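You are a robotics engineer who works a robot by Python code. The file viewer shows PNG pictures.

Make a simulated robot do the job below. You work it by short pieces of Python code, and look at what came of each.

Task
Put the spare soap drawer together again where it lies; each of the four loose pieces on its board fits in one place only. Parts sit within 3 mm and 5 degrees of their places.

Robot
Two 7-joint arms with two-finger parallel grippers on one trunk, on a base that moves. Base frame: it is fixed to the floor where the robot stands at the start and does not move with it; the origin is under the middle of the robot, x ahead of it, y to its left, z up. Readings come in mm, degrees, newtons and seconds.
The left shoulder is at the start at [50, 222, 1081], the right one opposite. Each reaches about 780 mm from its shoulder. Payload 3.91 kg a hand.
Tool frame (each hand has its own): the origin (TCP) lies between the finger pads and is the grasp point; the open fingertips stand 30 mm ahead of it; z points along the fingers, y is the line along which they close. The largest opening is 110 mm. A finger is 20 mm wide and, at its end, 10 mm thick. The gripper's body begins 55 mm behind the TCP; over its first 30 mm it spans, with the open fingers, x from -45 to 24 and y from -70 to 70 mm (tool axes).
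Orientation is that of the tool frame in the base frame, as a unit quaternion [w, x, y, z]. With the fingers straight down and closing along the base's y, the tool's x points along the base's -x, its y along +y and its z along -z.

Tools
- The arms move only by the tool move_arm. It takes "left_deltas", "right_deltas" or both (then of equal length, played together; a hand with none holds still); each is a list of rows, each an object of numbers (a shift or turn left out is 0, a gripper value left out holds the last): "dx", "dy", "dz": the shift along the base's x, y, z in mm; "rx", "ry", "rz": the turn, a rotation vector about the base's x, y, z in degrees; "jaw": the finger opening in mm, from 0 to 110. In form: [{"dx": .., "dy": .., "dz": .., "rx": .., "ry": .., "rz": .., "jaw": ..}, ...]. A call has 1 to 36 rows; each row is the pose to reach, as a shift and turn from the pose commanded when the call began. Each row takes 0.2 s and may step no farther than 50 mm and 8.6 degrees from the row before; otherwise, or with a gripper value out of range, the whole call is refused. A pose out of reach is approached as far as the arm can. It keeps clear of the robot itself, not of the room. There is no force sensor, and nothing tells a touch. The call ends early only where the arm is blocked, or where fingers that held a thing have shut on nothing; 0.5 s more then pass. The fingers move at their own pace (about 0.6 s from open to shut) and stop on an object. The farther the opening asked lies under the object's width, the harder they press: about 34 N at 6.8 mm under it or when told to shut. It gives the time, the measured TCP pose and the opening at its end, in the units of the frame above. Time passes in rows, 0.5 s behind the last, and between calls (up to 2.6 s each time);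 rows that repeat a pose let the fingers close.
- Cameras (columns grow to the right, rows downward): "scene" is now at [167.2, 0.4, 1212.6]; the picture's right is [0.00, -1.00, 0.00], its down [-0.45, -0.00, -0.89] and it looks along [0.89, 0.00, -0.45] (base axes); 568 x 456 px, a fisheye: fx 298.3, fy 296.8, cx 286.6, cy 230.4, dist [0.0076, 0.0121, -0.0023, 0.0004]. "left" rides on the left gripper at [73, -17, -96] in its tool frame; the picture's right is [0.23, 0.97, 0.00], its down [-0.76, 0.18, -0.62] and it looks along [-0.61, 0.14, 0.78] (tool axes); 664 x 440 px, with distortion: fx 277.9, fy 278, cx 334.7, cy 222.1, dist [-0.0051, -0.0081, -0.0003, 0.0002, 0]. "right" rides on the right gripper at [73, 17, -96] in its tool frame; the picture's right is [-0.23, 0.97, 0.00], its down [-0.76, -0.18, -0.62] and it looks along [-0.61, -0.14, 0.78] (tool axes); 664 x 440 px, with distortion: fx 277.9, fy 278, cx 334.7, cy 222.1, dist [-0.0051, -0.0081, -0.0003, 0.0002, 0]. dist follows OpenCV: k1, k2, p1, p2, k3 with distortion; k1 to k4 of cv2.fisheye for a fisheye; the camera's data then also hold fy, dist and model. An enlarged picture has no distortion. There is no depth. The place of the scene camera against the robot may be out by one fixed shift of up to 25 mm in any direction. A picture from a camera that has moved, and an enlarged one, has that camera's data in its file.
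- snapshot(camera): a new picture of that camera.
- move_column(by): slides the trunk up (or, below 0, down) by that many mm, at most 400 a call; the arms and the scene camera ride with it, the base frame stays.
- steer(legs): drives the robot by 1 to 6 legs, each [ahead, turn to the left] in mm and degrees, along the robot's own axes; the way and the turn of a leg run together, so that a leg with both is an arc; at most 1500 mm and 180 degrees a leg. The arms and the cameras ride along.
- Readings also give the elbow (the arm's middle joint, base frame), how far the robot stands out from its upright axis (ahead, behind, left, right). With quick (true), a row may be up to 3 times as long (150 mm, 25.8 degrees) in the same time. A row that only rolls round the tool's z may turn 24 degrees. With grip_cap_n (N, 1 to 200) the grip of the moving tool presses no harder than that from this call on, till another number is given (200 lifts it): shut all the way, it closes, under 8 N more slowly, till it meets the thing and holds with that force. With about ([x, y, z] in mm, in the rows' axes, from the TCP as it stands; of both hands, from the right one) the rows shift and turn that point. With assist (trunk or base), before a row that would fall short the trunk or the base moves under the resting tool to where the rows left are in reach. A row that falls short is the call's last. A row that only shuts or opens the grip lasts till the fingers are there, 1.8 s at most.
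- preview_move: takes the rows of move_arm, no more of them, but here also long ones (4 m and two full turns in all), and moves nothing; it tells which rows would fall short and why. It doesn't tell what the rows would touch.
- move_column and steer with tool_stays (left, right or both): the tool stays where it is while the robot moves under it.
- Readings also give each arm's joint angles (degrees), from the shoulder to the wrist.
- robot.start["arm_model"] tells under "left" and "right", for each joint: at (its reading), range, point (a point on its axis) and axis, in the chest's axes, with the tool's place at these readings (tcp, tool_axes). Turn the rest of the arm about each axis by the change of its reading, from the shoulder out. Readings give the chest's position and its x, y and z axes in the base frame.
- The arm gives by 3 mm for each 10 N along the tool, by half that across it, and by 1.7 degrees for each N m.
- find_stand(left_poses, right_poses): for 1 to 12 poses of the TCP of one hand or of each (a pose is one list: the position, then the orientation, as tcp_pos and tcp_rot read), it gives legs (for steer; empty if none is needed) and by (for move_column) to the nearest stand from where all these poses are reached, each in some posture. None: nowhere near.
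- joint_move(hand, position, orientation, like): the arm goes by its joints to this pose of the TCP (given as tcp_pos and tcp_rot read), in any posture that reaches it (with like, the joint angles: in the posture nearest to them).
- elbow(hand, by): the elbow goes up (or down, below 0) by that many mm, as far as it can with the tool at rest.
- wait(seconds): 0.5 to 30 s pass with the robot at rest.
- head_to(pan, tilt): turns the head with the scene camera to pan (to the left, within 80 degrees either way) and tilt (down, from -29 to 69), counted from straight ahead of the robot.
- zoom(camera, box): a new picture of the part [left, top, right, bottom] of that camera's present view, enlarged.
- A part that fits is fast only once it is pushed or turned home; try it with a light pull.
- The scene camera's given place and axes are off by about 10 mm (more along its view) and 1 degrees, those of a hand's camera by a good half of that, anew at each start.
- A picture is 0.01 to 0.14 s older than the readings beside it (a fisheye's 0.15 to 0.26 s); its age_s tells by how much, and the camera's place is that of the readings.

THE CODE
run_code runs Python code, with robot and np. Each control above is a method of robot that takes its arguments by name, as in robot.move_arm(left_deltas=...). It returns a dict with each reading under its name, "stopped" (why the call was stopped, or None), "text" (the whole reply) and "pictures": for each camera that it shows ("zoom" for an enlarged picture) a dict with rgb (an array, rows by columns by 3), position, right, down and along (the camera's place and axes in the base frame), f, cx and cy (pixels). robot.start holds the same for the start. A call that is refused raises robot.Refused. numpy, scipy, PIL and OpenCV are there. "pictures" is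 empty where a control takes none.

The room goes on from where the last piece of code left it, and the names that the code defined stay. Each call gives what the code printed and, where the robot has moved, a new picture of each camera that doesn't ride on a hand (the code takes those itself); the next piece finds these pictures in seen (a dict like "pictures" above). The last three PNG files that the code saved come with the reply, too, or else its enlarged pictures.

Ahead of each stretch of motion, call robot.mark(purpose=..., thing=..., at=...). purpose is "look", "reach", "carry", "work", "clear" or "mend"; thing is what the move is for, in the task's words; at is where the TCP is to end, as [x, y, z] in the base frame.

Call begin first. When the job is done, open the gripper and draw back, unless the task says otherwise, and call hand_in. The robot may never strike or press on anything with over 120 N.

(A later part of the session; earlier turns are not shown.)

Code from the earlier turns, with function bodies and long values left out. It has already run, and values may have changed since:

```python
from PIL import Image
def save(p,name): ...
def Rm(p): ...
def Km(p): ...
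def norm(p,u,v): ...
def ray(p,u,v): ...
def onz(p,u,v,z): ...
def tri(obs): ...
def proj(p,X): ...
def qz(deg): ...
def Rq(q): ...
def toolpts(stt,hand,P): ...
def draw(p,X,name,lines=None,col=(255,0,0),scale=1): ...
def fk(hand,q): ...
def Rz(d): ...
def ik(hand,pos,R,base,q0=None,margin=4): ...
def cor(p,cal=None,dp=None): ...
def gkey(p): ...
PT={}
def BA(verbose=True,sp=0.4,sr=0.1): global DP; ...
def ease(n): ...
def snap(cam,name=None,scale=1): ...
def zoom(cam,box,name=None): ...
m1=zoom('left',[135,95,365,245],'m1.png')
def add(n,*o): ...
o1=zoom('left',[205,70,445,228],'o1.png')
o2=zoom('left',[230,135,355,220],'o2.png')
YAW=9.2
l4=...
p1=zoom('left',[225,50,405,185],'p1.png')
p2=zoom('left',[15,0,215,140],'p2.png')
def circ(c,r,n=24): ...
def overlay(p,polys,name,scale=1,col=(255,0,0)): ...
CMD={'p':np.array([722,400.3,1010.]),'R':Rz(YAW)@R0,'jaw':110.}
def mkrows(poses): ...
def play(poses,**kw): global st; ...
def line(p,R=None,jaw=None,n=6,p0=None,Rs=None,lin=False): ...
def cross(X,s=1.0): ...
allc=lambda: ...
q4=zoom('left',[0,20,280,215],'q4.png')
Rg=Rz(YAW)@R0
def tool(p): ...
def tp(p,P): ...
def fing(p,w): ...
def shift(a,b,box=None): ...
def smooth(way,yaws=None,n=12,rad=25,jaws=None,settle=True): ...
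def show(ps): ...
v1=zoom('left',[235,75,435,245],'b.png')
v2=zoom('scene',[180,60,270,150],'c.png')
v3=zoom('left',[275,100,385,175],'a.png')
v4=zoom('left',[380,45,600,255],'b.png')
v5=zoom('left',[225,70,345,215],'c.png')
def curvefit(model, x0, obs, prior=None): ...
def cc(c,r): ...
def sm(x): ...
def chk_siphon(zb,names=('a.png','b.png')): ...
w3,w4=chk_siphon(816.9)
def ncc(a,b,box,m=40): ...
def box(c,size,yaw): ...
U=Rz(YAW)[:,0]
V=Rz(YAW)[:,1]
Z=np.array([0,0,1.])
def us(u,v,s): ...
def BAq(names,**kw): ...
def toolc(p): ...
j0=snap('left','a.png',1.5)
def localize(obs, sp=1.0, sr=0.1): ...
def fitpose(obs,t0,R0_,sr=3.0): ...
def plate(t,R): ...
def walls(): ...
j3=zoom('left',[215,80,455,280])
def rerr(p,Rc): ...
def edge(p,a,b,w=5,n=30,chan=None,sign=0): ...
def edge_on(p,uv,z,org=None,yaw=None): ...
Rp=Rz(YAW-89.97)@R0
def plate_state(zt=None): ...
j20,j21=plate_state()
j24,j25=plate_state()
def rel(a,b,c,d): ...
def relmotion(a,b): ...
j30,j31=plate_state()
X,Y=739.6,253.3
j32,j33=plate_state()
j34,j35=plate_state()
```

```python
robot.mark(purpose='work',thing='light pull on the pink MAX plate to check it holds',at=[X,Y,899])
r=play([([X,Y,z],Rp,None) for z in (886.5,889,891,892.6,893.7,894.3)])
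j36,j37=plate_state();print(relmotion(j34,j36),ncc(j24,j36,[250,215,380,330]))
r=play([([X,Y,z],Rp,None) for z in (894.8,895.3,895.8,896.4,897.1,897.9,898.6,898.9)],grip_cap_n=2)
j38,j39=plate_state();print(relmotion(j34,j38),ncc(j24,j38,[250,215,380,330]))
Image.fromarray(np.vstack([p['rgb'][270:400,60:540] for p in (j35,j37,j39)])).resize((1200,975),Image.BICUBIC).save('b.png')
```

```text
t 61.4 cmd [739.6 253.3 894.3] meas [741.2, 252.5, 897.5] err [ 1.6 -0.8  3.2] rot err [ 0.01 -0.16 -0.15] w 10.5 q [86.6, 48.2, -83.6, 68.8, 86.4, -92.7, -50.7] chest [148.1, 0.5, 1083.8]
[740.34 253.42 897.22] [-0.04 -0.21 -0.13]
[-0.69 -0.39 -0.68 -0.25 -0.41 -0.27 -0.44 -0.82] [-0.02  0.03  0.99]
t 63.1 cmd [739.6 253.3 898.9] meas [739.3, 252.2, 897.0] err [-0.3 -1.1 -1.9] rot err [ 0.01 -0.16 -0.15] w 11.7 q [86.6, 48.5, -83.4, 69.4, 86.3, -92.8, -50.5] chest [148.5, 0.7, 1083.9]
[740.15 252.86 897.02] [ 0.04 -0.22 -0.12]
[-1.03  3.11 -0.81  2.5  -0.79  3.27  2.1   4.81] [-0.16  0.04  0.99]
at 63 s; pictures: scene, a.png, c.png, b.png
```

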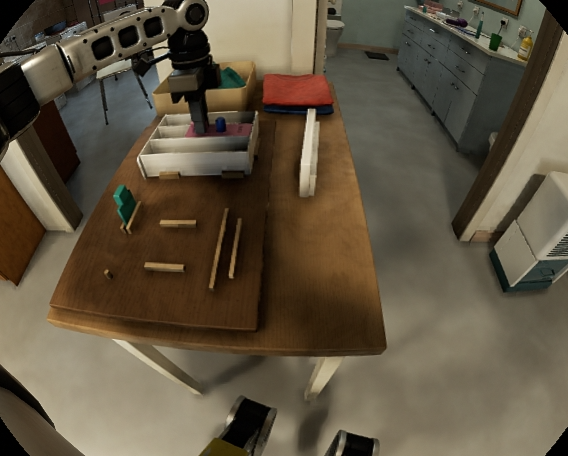

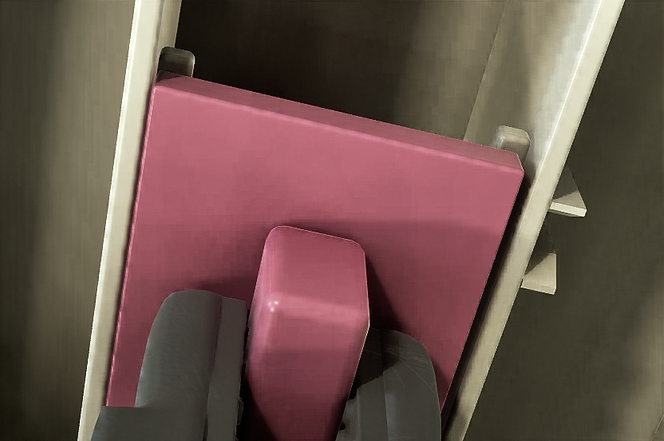

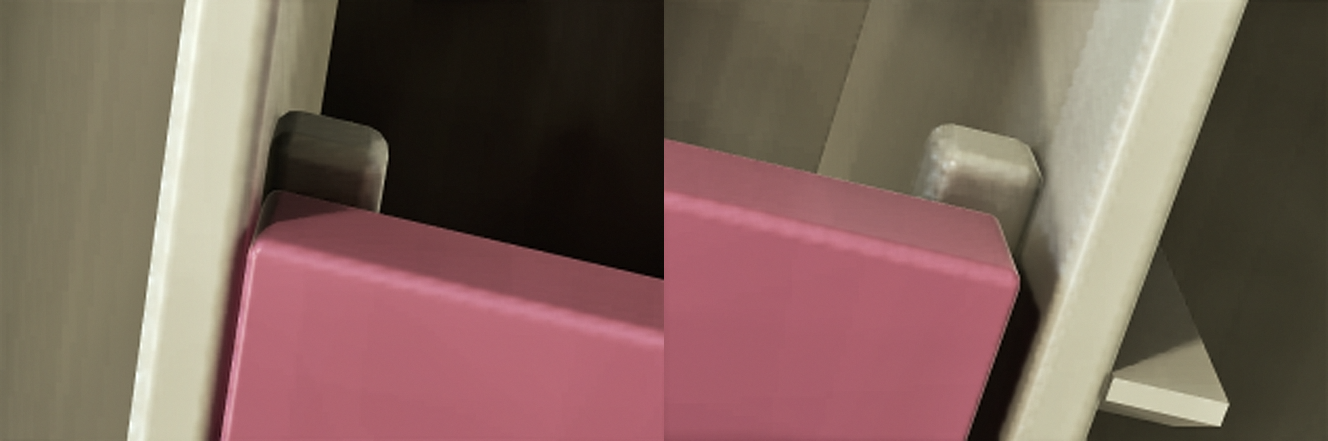

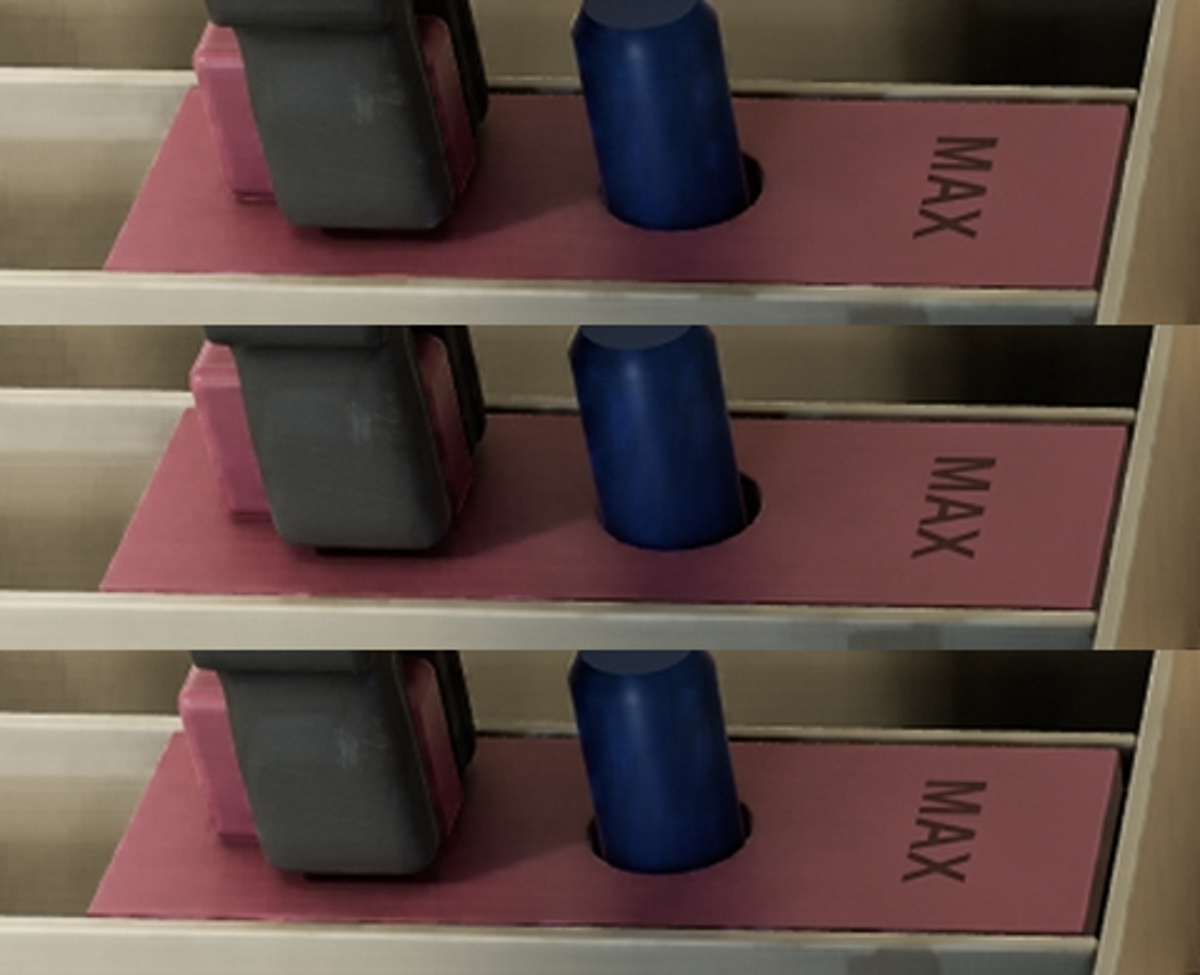

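```python
xs=curvefit(sm,np.array([746,218,885,14,6,9.]),[(v3,'bot',[(335,184),(283,194),(380,191),(415,214),(257,208)]),(v3,'top',[(335,205),(208,316),(457,320),(440,378),(283,213),(379,213)]),(v3,'tube',[(335,251),(275,270),(390,272)]),
 (v2,'bot',[(283,409),(258,406),(310,405)]),(v2,'top',[(241,374),(321,374),(281,392)])])
h=curvefit(lambda x:{'s':cc(xs[:3]+[0,0,x[0]],9)},np.array([35.]),[(v3,'s',[(335,383),(310,385),(375,393)])])
print('seam',h,'stem top',PT['stem'],'top',tri([(cor(w3),402/1.3,455/1.3),(cor(w4),356/1.3,420/1.3)]),tri([(cor(v1),313,360),(cor(v2),244,181)]))
print('floor',tri([(cor(v5),264,174),(cor(p2),245,199),(cor(o2),135,186)]))
s_=PT['stem']
print(curvefit(lambda x:{'s':cc([s_[0],s_[1],x[0]],x[1])},np.array([816.,5]),[(v3,'s',[(339,60),(305,92),(373,95)]),(q4,'s',[(191,88),(175,62)]),(p2,'s',[(437,172)])]))
im=np.hstack([p2['rgb'][120:230,310:470],q4['rgb'][30:140,40:200],v3['rgb'][30:140,260:420]]).astype(float)
Image.fromarray(np.clip((im/255)**0.6*255,0,255).astype(np.uint8)).resize((1440,330),Image.BICUBIC).save('a.png')
```

```text
fit [747.41 218.75 884.43  13.93   6.11   8.95] sd [0.13 0.06 0.24 0.06 0.19 0.09] res [-0.7 -1.   1.5  0.1 -0.2 -0.4 -0.   0.4 -0.7  0.4  0.5 -1.6  0.9  0.7 -0.8 -0.9  1.9 -0.3  1.1 -1.1]
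fit [37.2] sd [0.12] res [-0.1 -1.4  1.7]
seam [37.2] stem top [746.18 217.87 853.65] top (array([746.23, 217.98, 888.  ]), array([0.03, 0.03])) (array([747.1 , 218.73, 954.53]), array([0.15, 0.15]))
floor (array([778.39, 164.84, 815.88]), array([0.27, 0.15, 0.25]))
fit [816.61   5.01] sd [0.33 0.1 ] res [ 0.1 -0.5  0.5  0.  -0.4  0.3]
[816.61   5.01]
at 63 s; pictures: a.png
```

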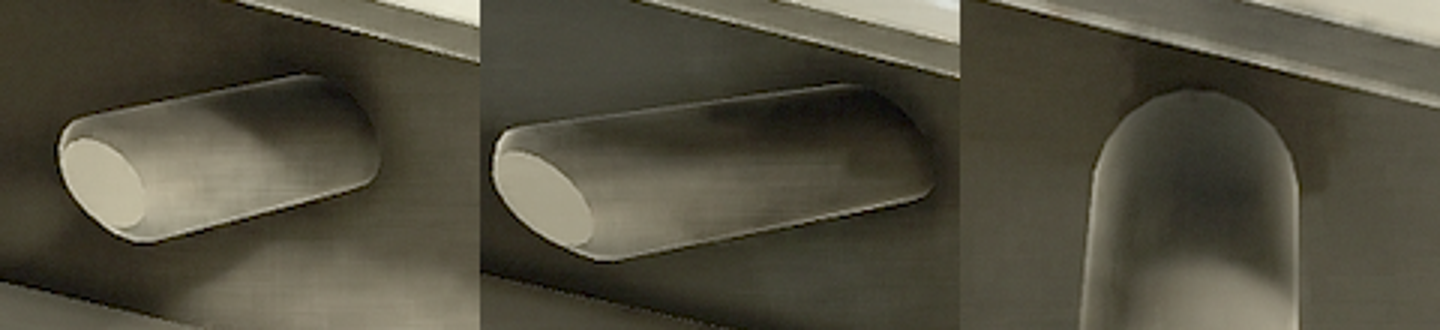

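```python
X,Y=740.1,253.5
robot.mark(purpose='work',thing='seat the pink MAX plate on its ledges',at=[X,Y,895])
r=play([([X,Y,897.5],Rp,None),([X,Y,895.5],Rp,None),([X,Y,895],Rp,None)],grip_cap_n=200)
j40=zoom('left',[270,95,410,195]);print(relmotion(j24,j40))
robot.mark(purpose='clear',thing='pink MAX plate',at=[X,Y,895])
r=play([([X,Y,895],Rp,23)])
j41=zoom('left',[270,95,410,195])
robot.mark(purpose='reach',thing='teal divider',at=[543.7,311.7,893])
ps=smooth([[738,254,950],[550,310,945],[543.7,311.7,925]],yaws=(Rg,0.15,0.95),n=19,rad=25,jaws=(36,0.3));show(ps)
```

```text
t 63.9 cmd [740.1 253.5 895. ] meas [739.6, 253.0, 897.5] err [-0.5 -0.5  2.5] rot err [ 0.01 -0.16 -0.15] w 10.8 q [86.5, 48.3, -83.4, 68.9, 86.3, -92.7, -50.7] chest [148.2, 0.7, 1084.0]
[-0.88 -2.21 -0.74 -1.97 -0.92 -2.06 -1.4  -1.53]
t 64.5 cmd [740.1 253.5 895. ] meas [739.7, 253.8, 896.1] err [-0.4  0.3  1.1] rot err [ 0.01 -0.16 -0.15] w 22.8 q [86.3, 48.3, -83.5, 68.9, 86.2, -92.5, -50.7] chest [148.4, 0.7, 1083.9]
[740.  253.5 897.8] 2.8 0.0 None
[739.9 253.6 901.4] 3.7 0.0 None
[739.6 253.6 907.1] 5.7 0.5 None
[739.3 253.7 915.7] 8.6 3.7 None
[738.6 253.9 927.9] 12.2 4.1 None
[731.6 255.9 941.6] 15.6 4.8 36
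[714.3 261.1 948.5] 19.3 5.8 36
[692.7 267.5 948.8] 22.6 6.7 36
[668.9 274.6 948.2] 24.8 7.5 36
[644.3 281.9 947.5] 25.7 8.1 36
[620.1 289.1 946.9] 25.3 8.3 36
[597.5 295.9 946.3] 23.6 8.1 36
[577.6 301.8 945.7] 20.8 7.5 36
[561.3 306.6 944.3] 17.1 6.6 36
[549.9 310.  939.6] 12.8 5.7 36
[545.9 311.1 932.1] 8.6 4.8 36
[544.4 311.5 927.3] 5.0 4.0 36
[543.8 311.7 925.4] 2.1 3.6 36
[543.7 311.7 925. ] 0.4 0.2 36
at 65 s; pictures: scene, 223_zoom.png, 225_zoom.png
```

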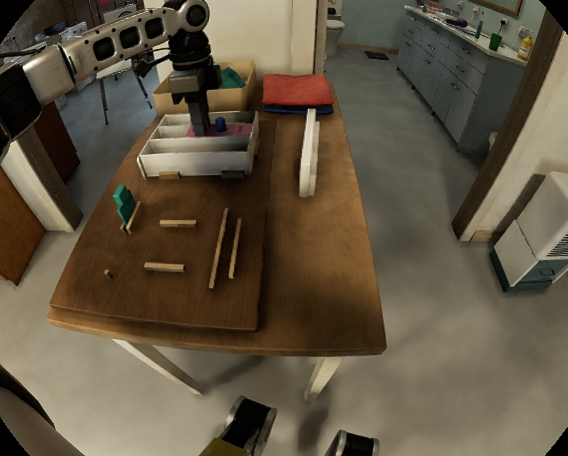

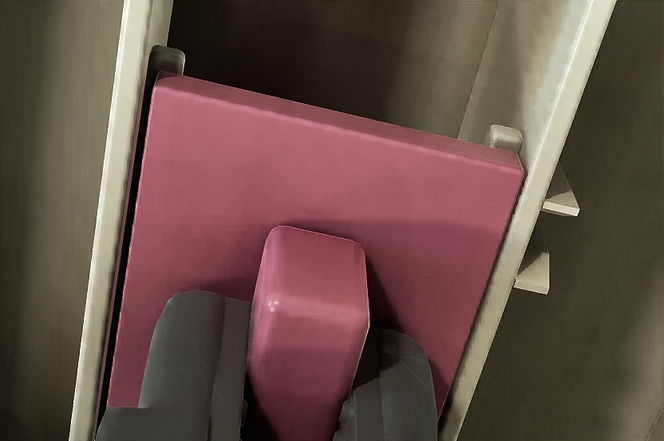

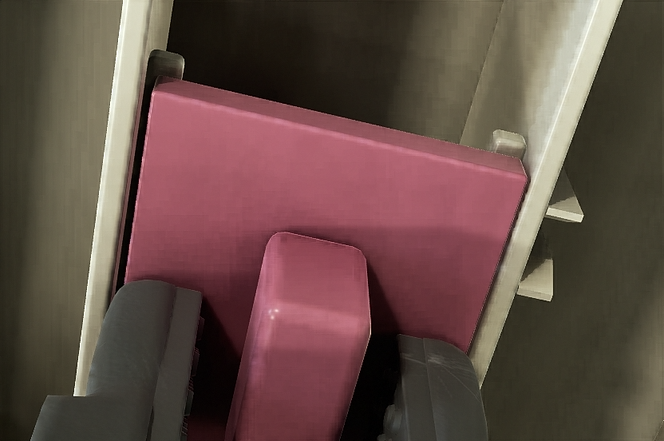

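```python
r=play(ps)
h1=zoom('left',[245,110,425,270]);h2=zoom('scene',[85,150,175,240]);h3=zoom('scene',[160,90,330,205],'c.png')
tc=(PT['tNL']+PT['tFR'])/2;print(tc,tool(h1)[0])
tb=box(tc-Z*23.3,[45,3.6,46.6],YAW)+box(tc+Z*10,[26,12,20],YAW)
overlay(h1,tb,'a.png',scale=1.5);overlay(h2,tb+fing(h1,36),'b.png',scale=1.5);
```

```text
t 68.7 cmd [543.7 311.7 925. ] meas [545.4, 310.1, 923.7] err [ 1.7 -1.6 -1.3] rot err [ 0.11  0.01 -0.02] w 36.0 q [86.6, 86.1, -79.8, 120.3, 93.1, -96.1, 53.2] chest [147.9, 0.5, 1082.0]
[543.92 311.54 860.49] [544.06 310.65 923.94]
at 69 s; pictures: scene, c.png, a.png, b.png
```

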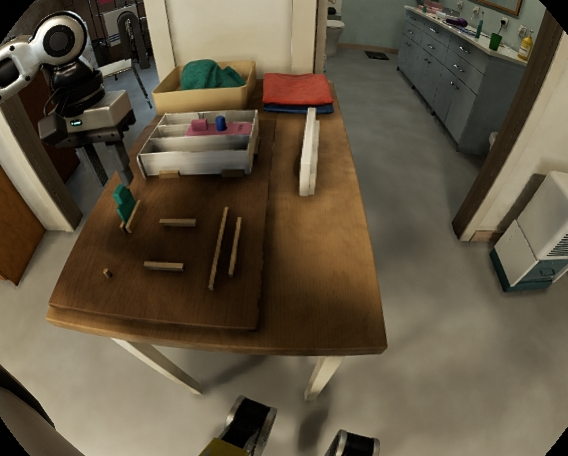

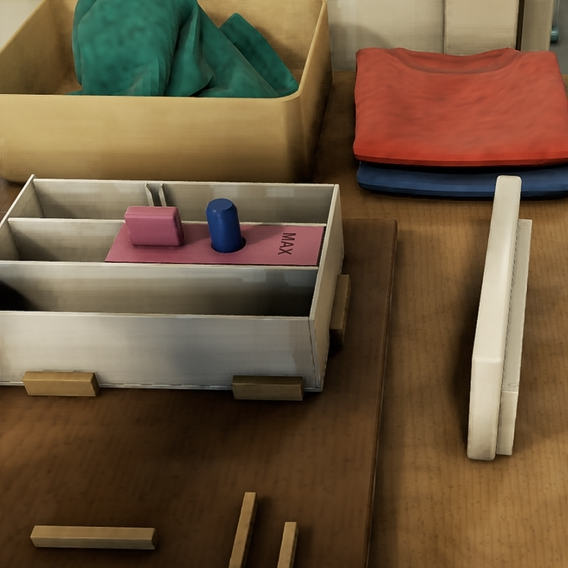

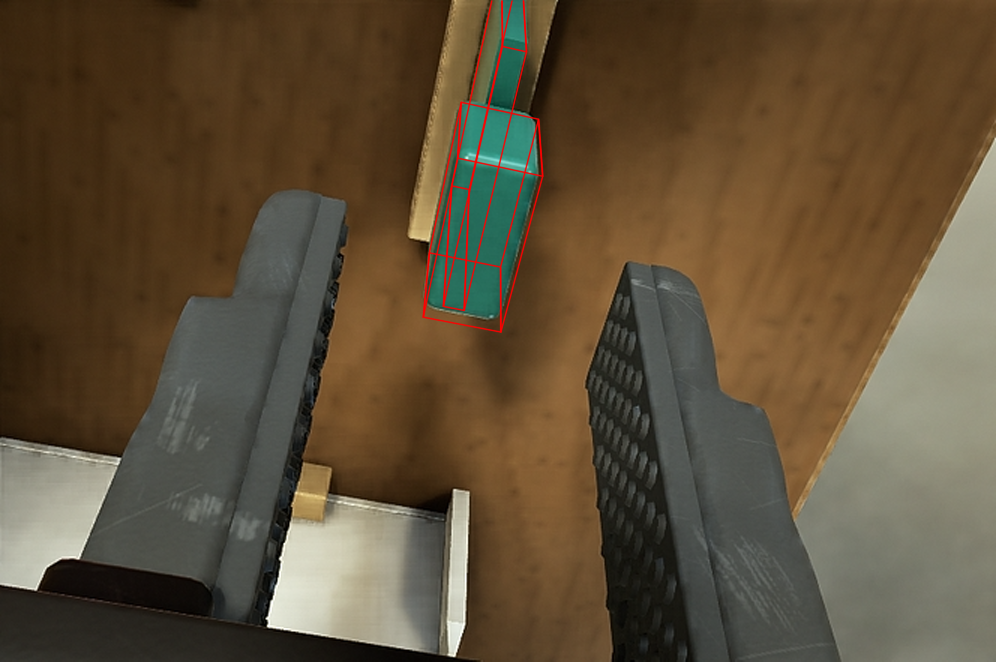

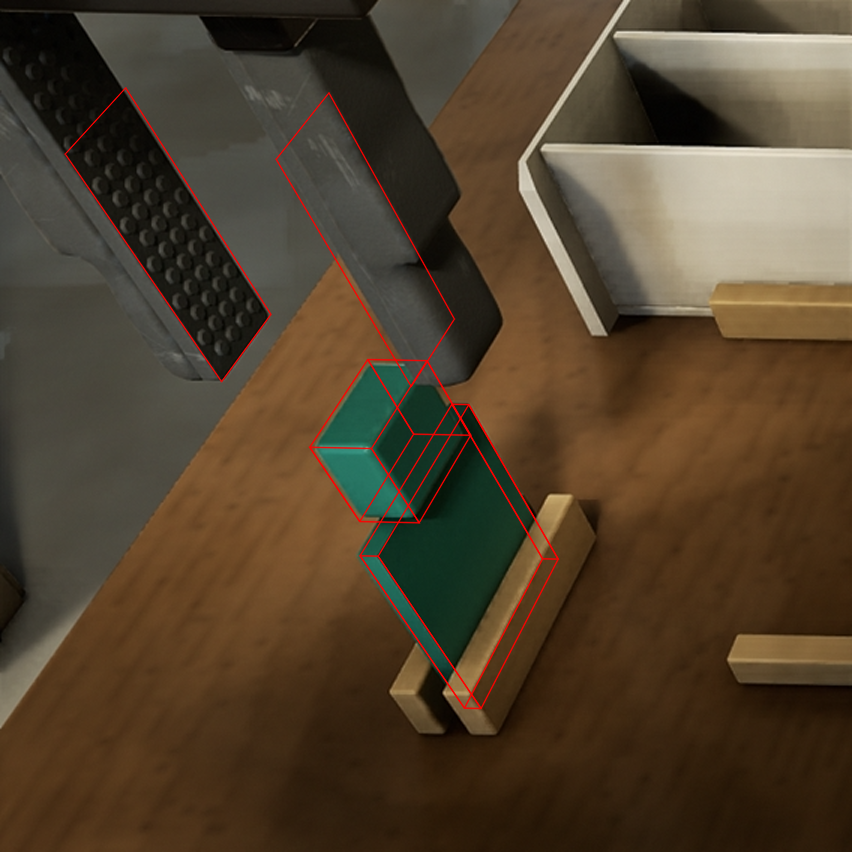

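```python
r=play([([543.7,312,z],Rg,26) for z in (920,909,899,894.5,893.5)])
h4=zoom('left',[245,100,425,260]);h5=zoom('scene',[85,150,175,240]);print(tool(h4)[0])
overlay(h4,tb,'a.png',scale=1.2);overlay(h5,tb+fing(h4,26),'b.png',scale=1.2);
```

```text
t 70.0 cmd [543.7 312.  893.5] meas [543.8, 311.3, 893.1] err [ 0.1 -0.7 -0.4] rot err [ 0.11  0.01 -0.14] w 26.0 q [82.7, 86.7, -82.2, 120.8, 89.8, -90.8, 53.0] chest [147.9, 0.5, 1082.0]
[543.65 312.09 892.81]
at 70 s; pictures: scene, a.png, b.png
```

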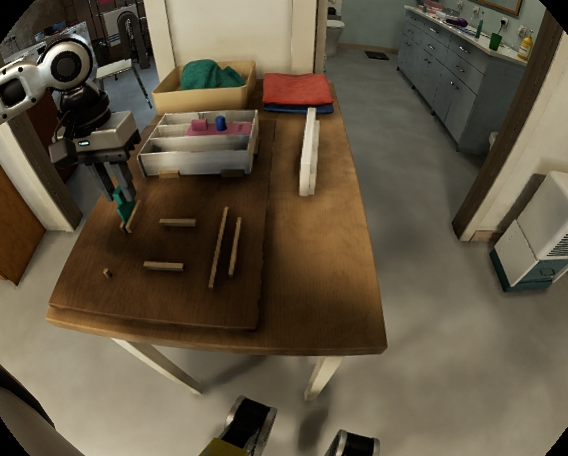

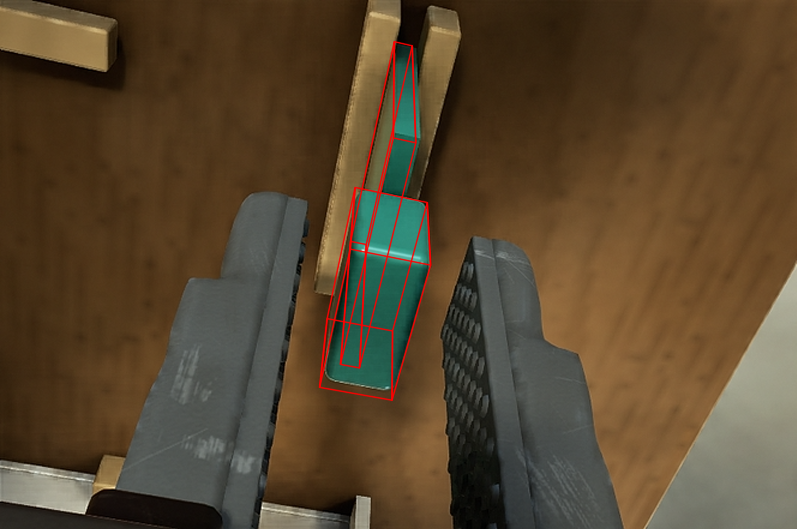

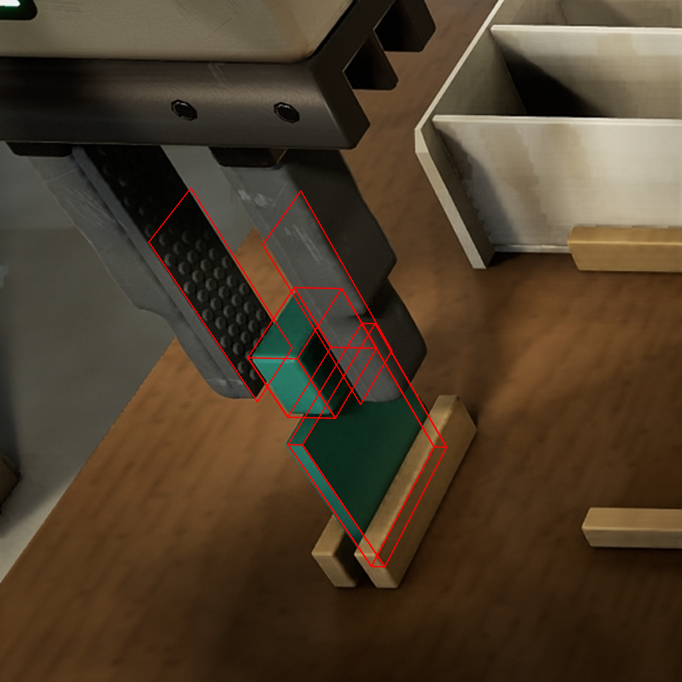

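```python
r=play([([543.7,312,893.5],Rg,0)])
h6=zoom('left',[245,90,425,250]);assert 9<r['left_width']<14
slot=PT['stem']+U*49.2+V*60.0;print(slot)
robot.mark(purpose='carry',thing='teal divider into its slot',at=[785.1,285,895.5])
ps=smooth([[543.7,312,975],[780,285.6,975],[785.0,285.0,949]],n=16,rad=30);show(ps)
print(robot.preview_move(left_deltas=mkrows(ps))['text'])
r=play(ps)
h7=snap('left','a.png',1.5);h8=zoom('left',[245,90,425,250],'b.png');h9=zoom('scene',[160,70,240,150],'c.png');print(tool(h8)[0],rerr(h8,Rg))
```

```text
t 70.6 cmd [543.7 312.  893.5] meas [543.9, 311.3, 893.1] err [ 0.2 -0.7 -0.4] rot err [ 0.11  0.01 -0.02] w 10.9 q [82.7, 86.7, -82.2, 120.8, 89.8, -90.8, 53.0] chest [147.9, 0.5, 1082.0]
[785.15 284.97 853.65]
[543.7 312.  897.7] 4.2 0.0 None
[543.7 312.  904. ] 6.2 0.0 None
[543.7 312.  914.5] 10.5 0.0 None
[543.7 312.  930.9] 16.4 0.0 None
[545.  311.9 954. ] 23.1 0.0 None
[566.2 309.5 972.4] 28.3 0.0 None
[600.7 305.6 975. ] 34.8 0.0 None
[638.5 301.4 975. ] 38.0 0.0 None
[676.8 297.1 975. ] 38.5 0.0 None
[712.8 293.1 975. ] 36.2 0.0 None
[744.1 289.6 975. ] 31.4 0.0 None
[768.6 286.9 973.2] 24.7 0.0 None
[782.  285.4 963.7] 16.5 0.0 None
[784.1 285.1 953.9] 10.0 0.0 None
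[784.9 285.  949.8] 4.2 0.0 None
[785. 285. 949.] 0.8 0.0 None
every row is in reach
t 74.3 cmd [785. 285. 949.] meas [785.2, 285.3, 947.7] err [ 0.2  0.3 -1.3] rot err [ 0.11  0.01 -0.14] w 10.8 q [93.7, 39.2, -84.1, 44.6, 86.0, -98.0, 24.1] chest [147.9, 0.6, 1081.8]
[785.23 285.39 946.7 ] [ 0.28  0.07 -0.2 ]
at 74 s; pictures: scene, a.png, b.png, c.png
```

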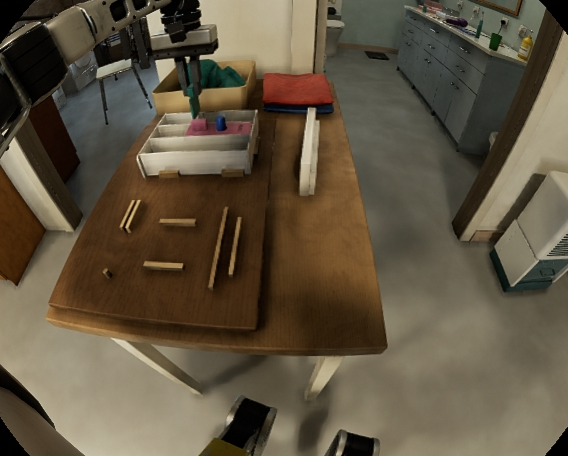

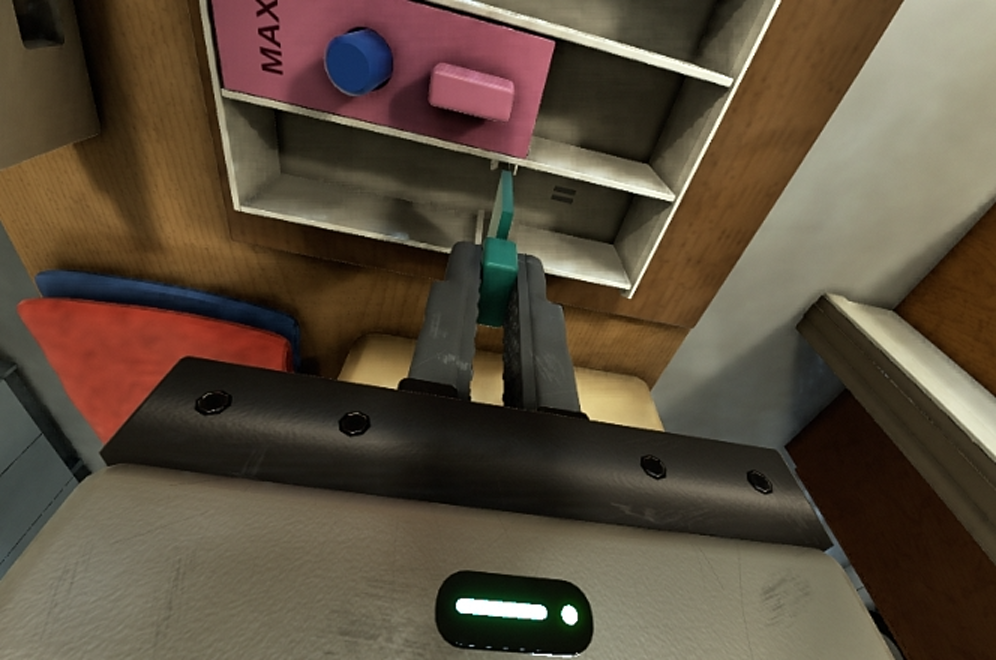

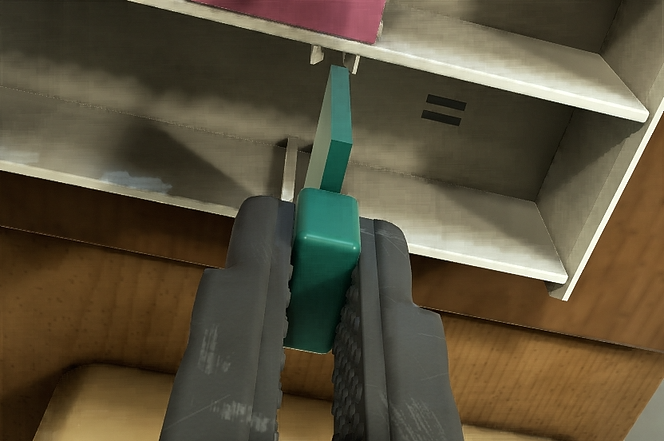

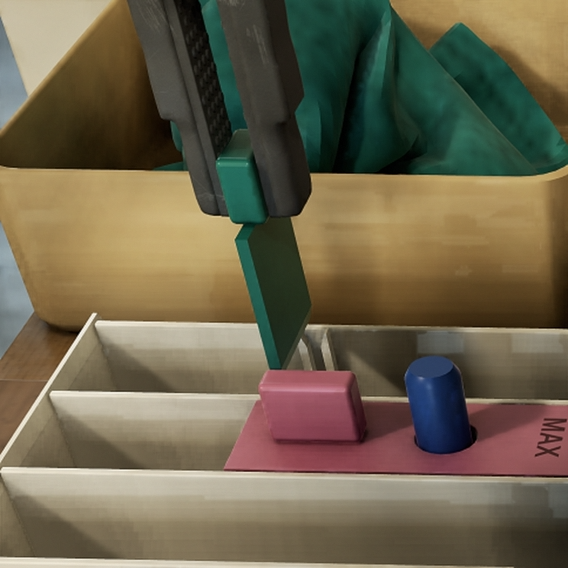

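```python
h10=zoom('left',[300,95,375,150],'a.png');h11=zoom('scene',[178,90,218,130],'b.png');h12=zoom('left',[130,0,330,165],'c.png')
print(ncc(h6,h8,[296,186,360,260],8))
```

```text
[0.06 0.01 0.61]
at 74 s; pictures: a.png, b.png, c.png
```

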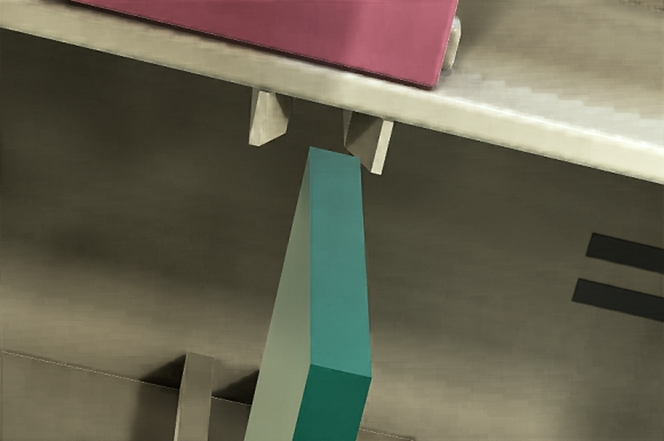

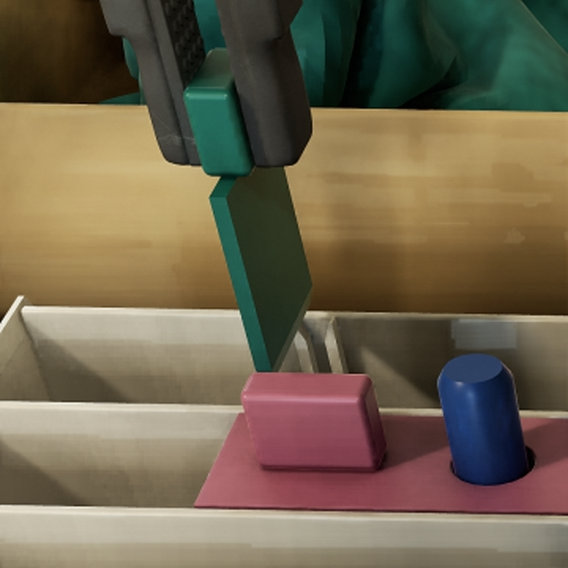

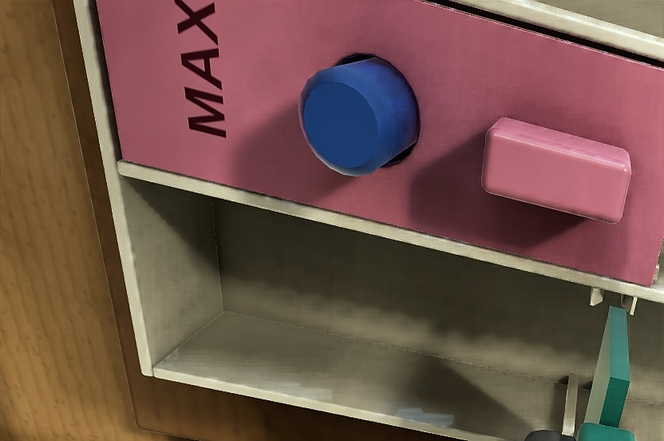

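```python
localize([(h12,119,168,'w2R'),(h12,153,372,'w3R'),(h10,252,144,'ribNR'),(h10,377,174,'ribNL'),(h8,646,119,'w2F'),(h8,565,280,'w3F')])
localize([(h9,96,321,'w3F'),(h9,49,392,'w2F'),(h9,2,468,'w1F'),(h11,23,307,'w3F')])
D=lambda X: Rz(-YAW)@(np.array(X)-PT['stem'])+[0,0,PT['stem'][2]]
for n,a,b in [('botR',(310,147),(270,371)),('botL',(360,157),(257,371)),('topR',(310,365),(223,197)),('topL',(371,377),(210,197))]:
    X_,e=tri([(cor(h10),*a),(cor(h11),*b)]);print(n,D(X_),e)
print('siphon top',D(tri([(cor(h12),339,126),(cor(h11),472,369)])[0]))
print('w2 far edge');edge_on(h10,edge(h10,(410,127),(655,182)),863.0);edge_on(h10,edge(h10,(5,32),(235,84)),863.0)
print('w3 outer edge');edge_on(h8,edge(h8,(420,255),(560,282)),863.0)
print('w3 from j3');edge_on(j3,edge(j3,(660,115),(475,432),w=8),863.0)
print('w2 from j3');edge_on(j3,edge(j3,(488,5),(461,85),w=8),863.0)
print('width',np.linalg.norm(PT['tFR']-PT['tNR']))
o,d_=ray(cor(h11),312,287);print([D(o+d_*s) for s in (655,660,665,670)])
```

```text
loc left [ 0.08  0.06  0.65 -0.04 -0.02  0.18] res [-0.6  0.5  0.3  0.8  1.   0.8 -1.  -0.9  0.3 -1.3  0.2  0.3]
loc scene [-0.19  0.12 -0.16 -0.    0.02  0.03] res [-0.1  0.3  1.6 -0.2 -0.6  0.2 -0.6 -0.2]
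botR [ 26.41  58.97 871.88] [0.17 0.17]
botL [ 26.47  62.69 871.7 ] [0.2 0.2]
topR [ 26.24  59.09 915.23] [0.33 0.33]
topL [ 26.41  62.72 915.  ] [0.1 0.1]
siphon top [  0.    -0.06 887.8 ]
w2 far edge
along v range 67.1 88.3 pos [25.56 25.55] yaw 0.03 sd 0.006 30
along v range 33.5 52.3 pos [25.58 25.57] yaw 0.01 sd 0.006 30
w3 outer edge
along v range 96.0 138.8 pos [75.19 75.22] yaw -0.04 sd 0.027 29
w3 from j3
along v range -44.6 77.7 pos [75.12 75.28] yaw -0.08 sd 0.026 28
w2 from j3
along v range 73.3 91.3 pos [25.73 25.75] yaw -0.09 sd 0.017 30
width 45.10890190792214
[array([ 81.94,  62.35, 866.25]), array([ 86.22,  63.81, 864.13]), array([ 90.51,  65.28, 862.02]), array([ 94.8 ,  66.74, 859.9 ])]
at 74 s; pictures: none, as the robot has not moved
```

```python
X,Y=785.3,284.2
r=play([([X,Y,z],Rg,None) for z in (947.5,944.5,941,937,934,933.3)])
def teal_state():
    a=zoom('left',[265,100,405,215],'a.png');b=zoom('scene',[165,80,235,150],'b.png');print(tool(a)[0],rerr(a,CMD['R']));return a,b
h13,h14=teal_state()
```

```text
t 75.7 cmd [785.3 284.2 933.3] meas [785.1, 283.4, 932.8] err [-0.2 -0.8 -0.5] rot err [ 0.11  0.01 -0.14] w 10.8 q [92.0, 39.3, -83.9, 45.2, 85.7, -96.4, 24.5] chest [148.0, 0.5, 1081.8]
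[785.59 283.61 932.83] [ 0.29  0.13 -0.11]
at 76 s; pictures: scene, a.png, b.png
```

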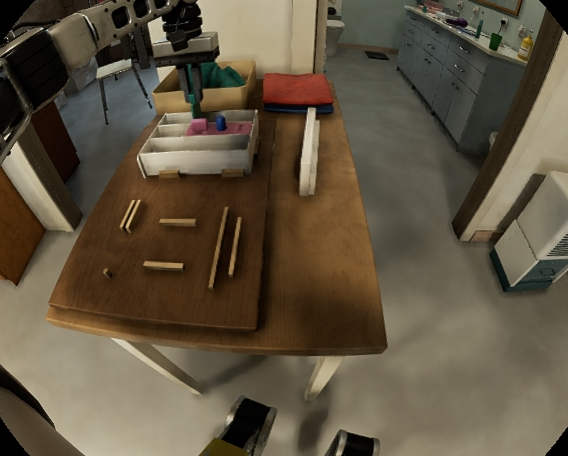

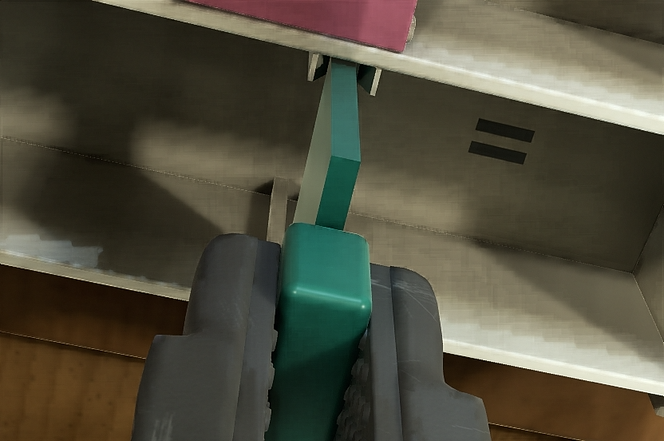

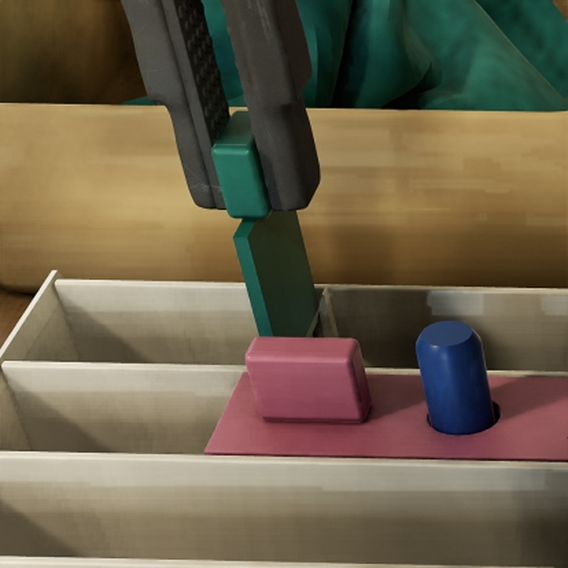

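```python
robot.mark(purpose='work',thing='press the teal divider home in its slot',at=[X,Y,887])
r=play([([X,Y,z],Rg,None) for z in (928,919,910,902,897,893.5,890.5,888,887,886.8)])
h15,h16=teal_state()
print(D(tri([(cor(h15),331,157),(cor(h16),272,356)])[0]))
```

```text
t 77.8 cmd [785.3 284.2 886.8] meas [785.0, 284.0, 897.3] err [-0.3 -0.2 10.5] rot err [ 0.24 -0.1  -0.02] w 10.8 q [87.6, 39.7, -83.2, 45.8, 84.8, -92.6, 24.8] chest [147.1, -0.3, 1081.9]
[784.3  284.07 897.09] [ 0.16 -0.11 -0.1 ]
[ 23.5   57.67 868.93]
at 78 s; pictures: scene, a.png, b.png
```

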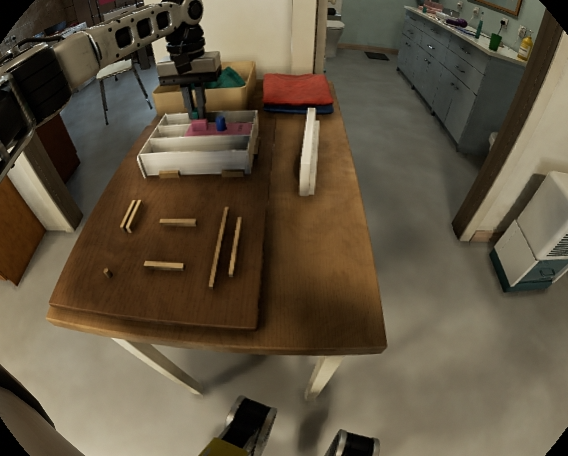

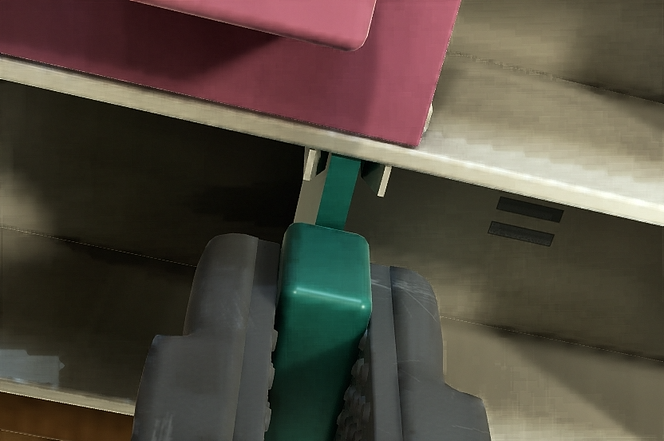

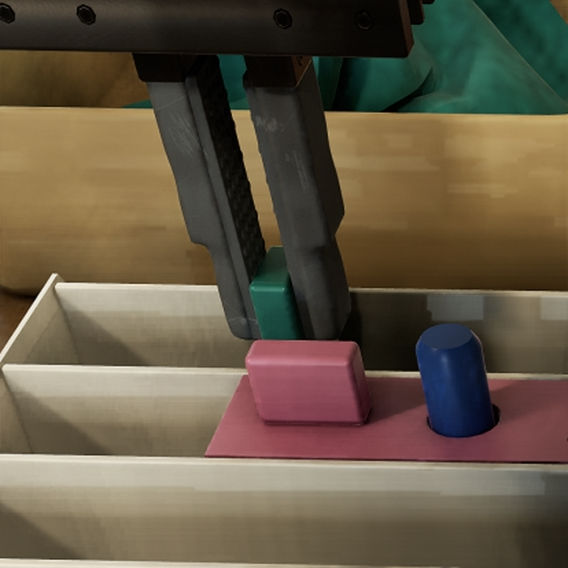

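```python
robot.mark(purpose='work',thing='light pull on the teal divider to check it holds',at=[X,Y,900.5])
X,Y=784.9,284.1
r=play([([X,Y,z],Rg,None) for z in (889.5,892,893.8,895)])
h17,h18=teal_state()
r=play([([X,Y,z],Rg,None) for z in (895.7,896.2,896.7,897.4,898.3,899.3,900.2,900.5)],grip_cap_n=3)
h19,h20=teal_state()
def trel(a,b): print('mark',ncc(a,b,[480,190,570,255],20),'pink corner',ncc(a,b,[385,100,445,175],20),'pink knob',ncc(a,b,[330,0,390,60],20),'teal',ncc(a,b,[290,222,365,310],20))
trel(h15,h17);trel(h15,h19)
for p in (h18,h20): print('siphon',ncc(h16,p,[410,318,500,400],14),'teal',ncc(h16,p,[252,262,285,330],14),'hand',ncc(h16,p,[270,0,400,90],14),'tub',ncc(h16,p,[450,60,560,140],14))
```

```text
t 78.9 cmd [784.9 284.1 895. ] meas [785.1, 284.0, 897.4] err [ 0.2 -0.1  2.4] rot err [ 0.23  0.02 -0.02] w 10.8 q [87.6, 39.9, -83.0, 46.2, 84.8, -92.8, 25.0] chest [148.2, 0.7, 1081.7]
[784.44 284.15 897.23] [ 0.12  0.   -0.12]
t 80.8 cmd [784.9 284.1 900.5] meas [786.0, 283.6, 899.5] err [ 1.1 -0.5 -1. ] rot err [ 0.33  0.14 -0.14] w 11.7 q [88.1, 39.7, -82.9, 45.8, 84.7, -93.3, 24.8] chest [148.5, 0.7, 1081.8]
[786.56 283.97 900.26] [ 0.19  0.15 -0.09]
mark [-0.08 -0.88  0.99] pink corner [ 0.14 -0.91  0.99] pink knob [-0.23  0.    0.96] teal [-0.02 -0.01  1.  ]
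mark [ -6.9  -15.98   0.97] pink corner [ -7.02 -16.18   0.97] pink knob [-12.04   0.     0.6 ] teal [-0.04 -0.03  0.99]
siphon [-1.   -2.42  0.98] teal [-1.43 -3.13  0.99] hand [-1.11  0.    0.85] tub [-0.95 -2.9   1.  ]
siphon [-1.17 -2.58  0.97] teal [ -8.37 -14.     0.79] hand [-1.85  0.    0.48] tub [-0.58 -3.42  0.99]
at 81 s; pictures: scene, a.png, b.png
```

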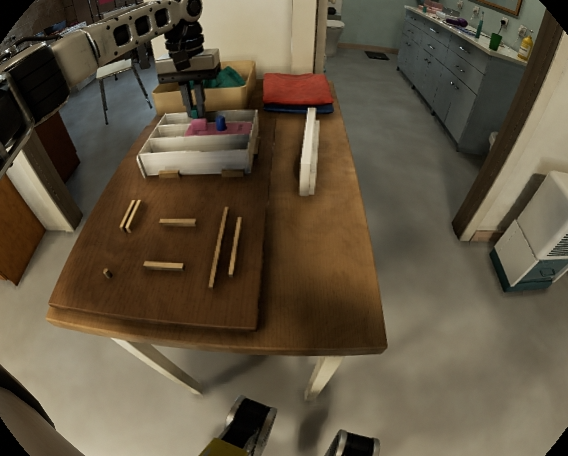

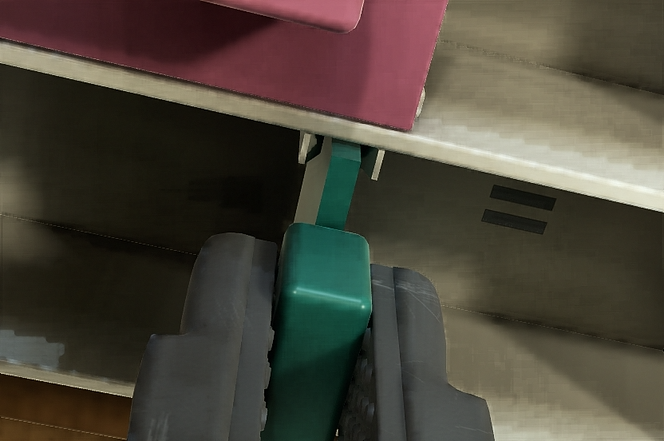

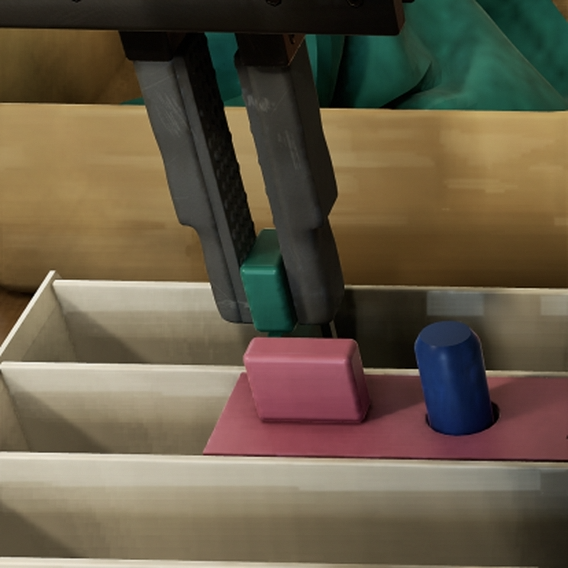

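```python
X_,e=tri([(cor(p1),109,238),(cor(h8),443,110),(cor(h13),502,141),(cor(h15),526,222),(cor(j0),*us(623,86,1.5))]);print('II',D(X_),e)
X_,e=tri([(cor(m1),431,137),(cor(o1),417,118),(cor(v4),276,89),(cor(j0),*us(416,28,1.5)),(cor(l4),*us(375,18,1.5))]);print('I',D(X_),e)
print('teal top by hand cam',D(onz(cor(h19),360.5,161,868)),D(onz(cor(h19),331,157,868)))
# board height from the feet of the holder and cleats
X_,e=tri([(cor(h1),*us(468,490,1.5)),(cor(h2),*us(593,335,1.5)),(cor(m1),524,69),(cor(o1),511,26)]);print('flange foot',D(X_),e)
im=np.hstack([h11['rgb'][170:400,190:350],h14['rgb'][150:380,210:370],h4['rgb'][0:230,260:420]])
Image.fromarray(im).resize((1440,690),Image.BICUBIC).save('a.png')
Image.fromarray(np.hstack([h15['rgb'][110:260,270:420],h19['rgb'][110:260,270:420]])).resize((1200,600),Image.BICUBIC).save('b.png')
h21=zoom('scene',[105,190,155,240],'c.png')
```

```text
II [ 49.31 100.11 816.7 ] [0.43 0.28 0.51 0.43 0.58]
I [-48.49  99.86 817.32] [0.21 0.35 0.2  0.69 0.17]
teal top by hand cam [ 27.23  60.98 868.  ] [ 27.57  56.99 868.  ]
flange foot [-82.86 143.54 813.23] [0.83 0.5  0.48 0.08]
at 81 s; pictures: a.png, b.png, c.png
```

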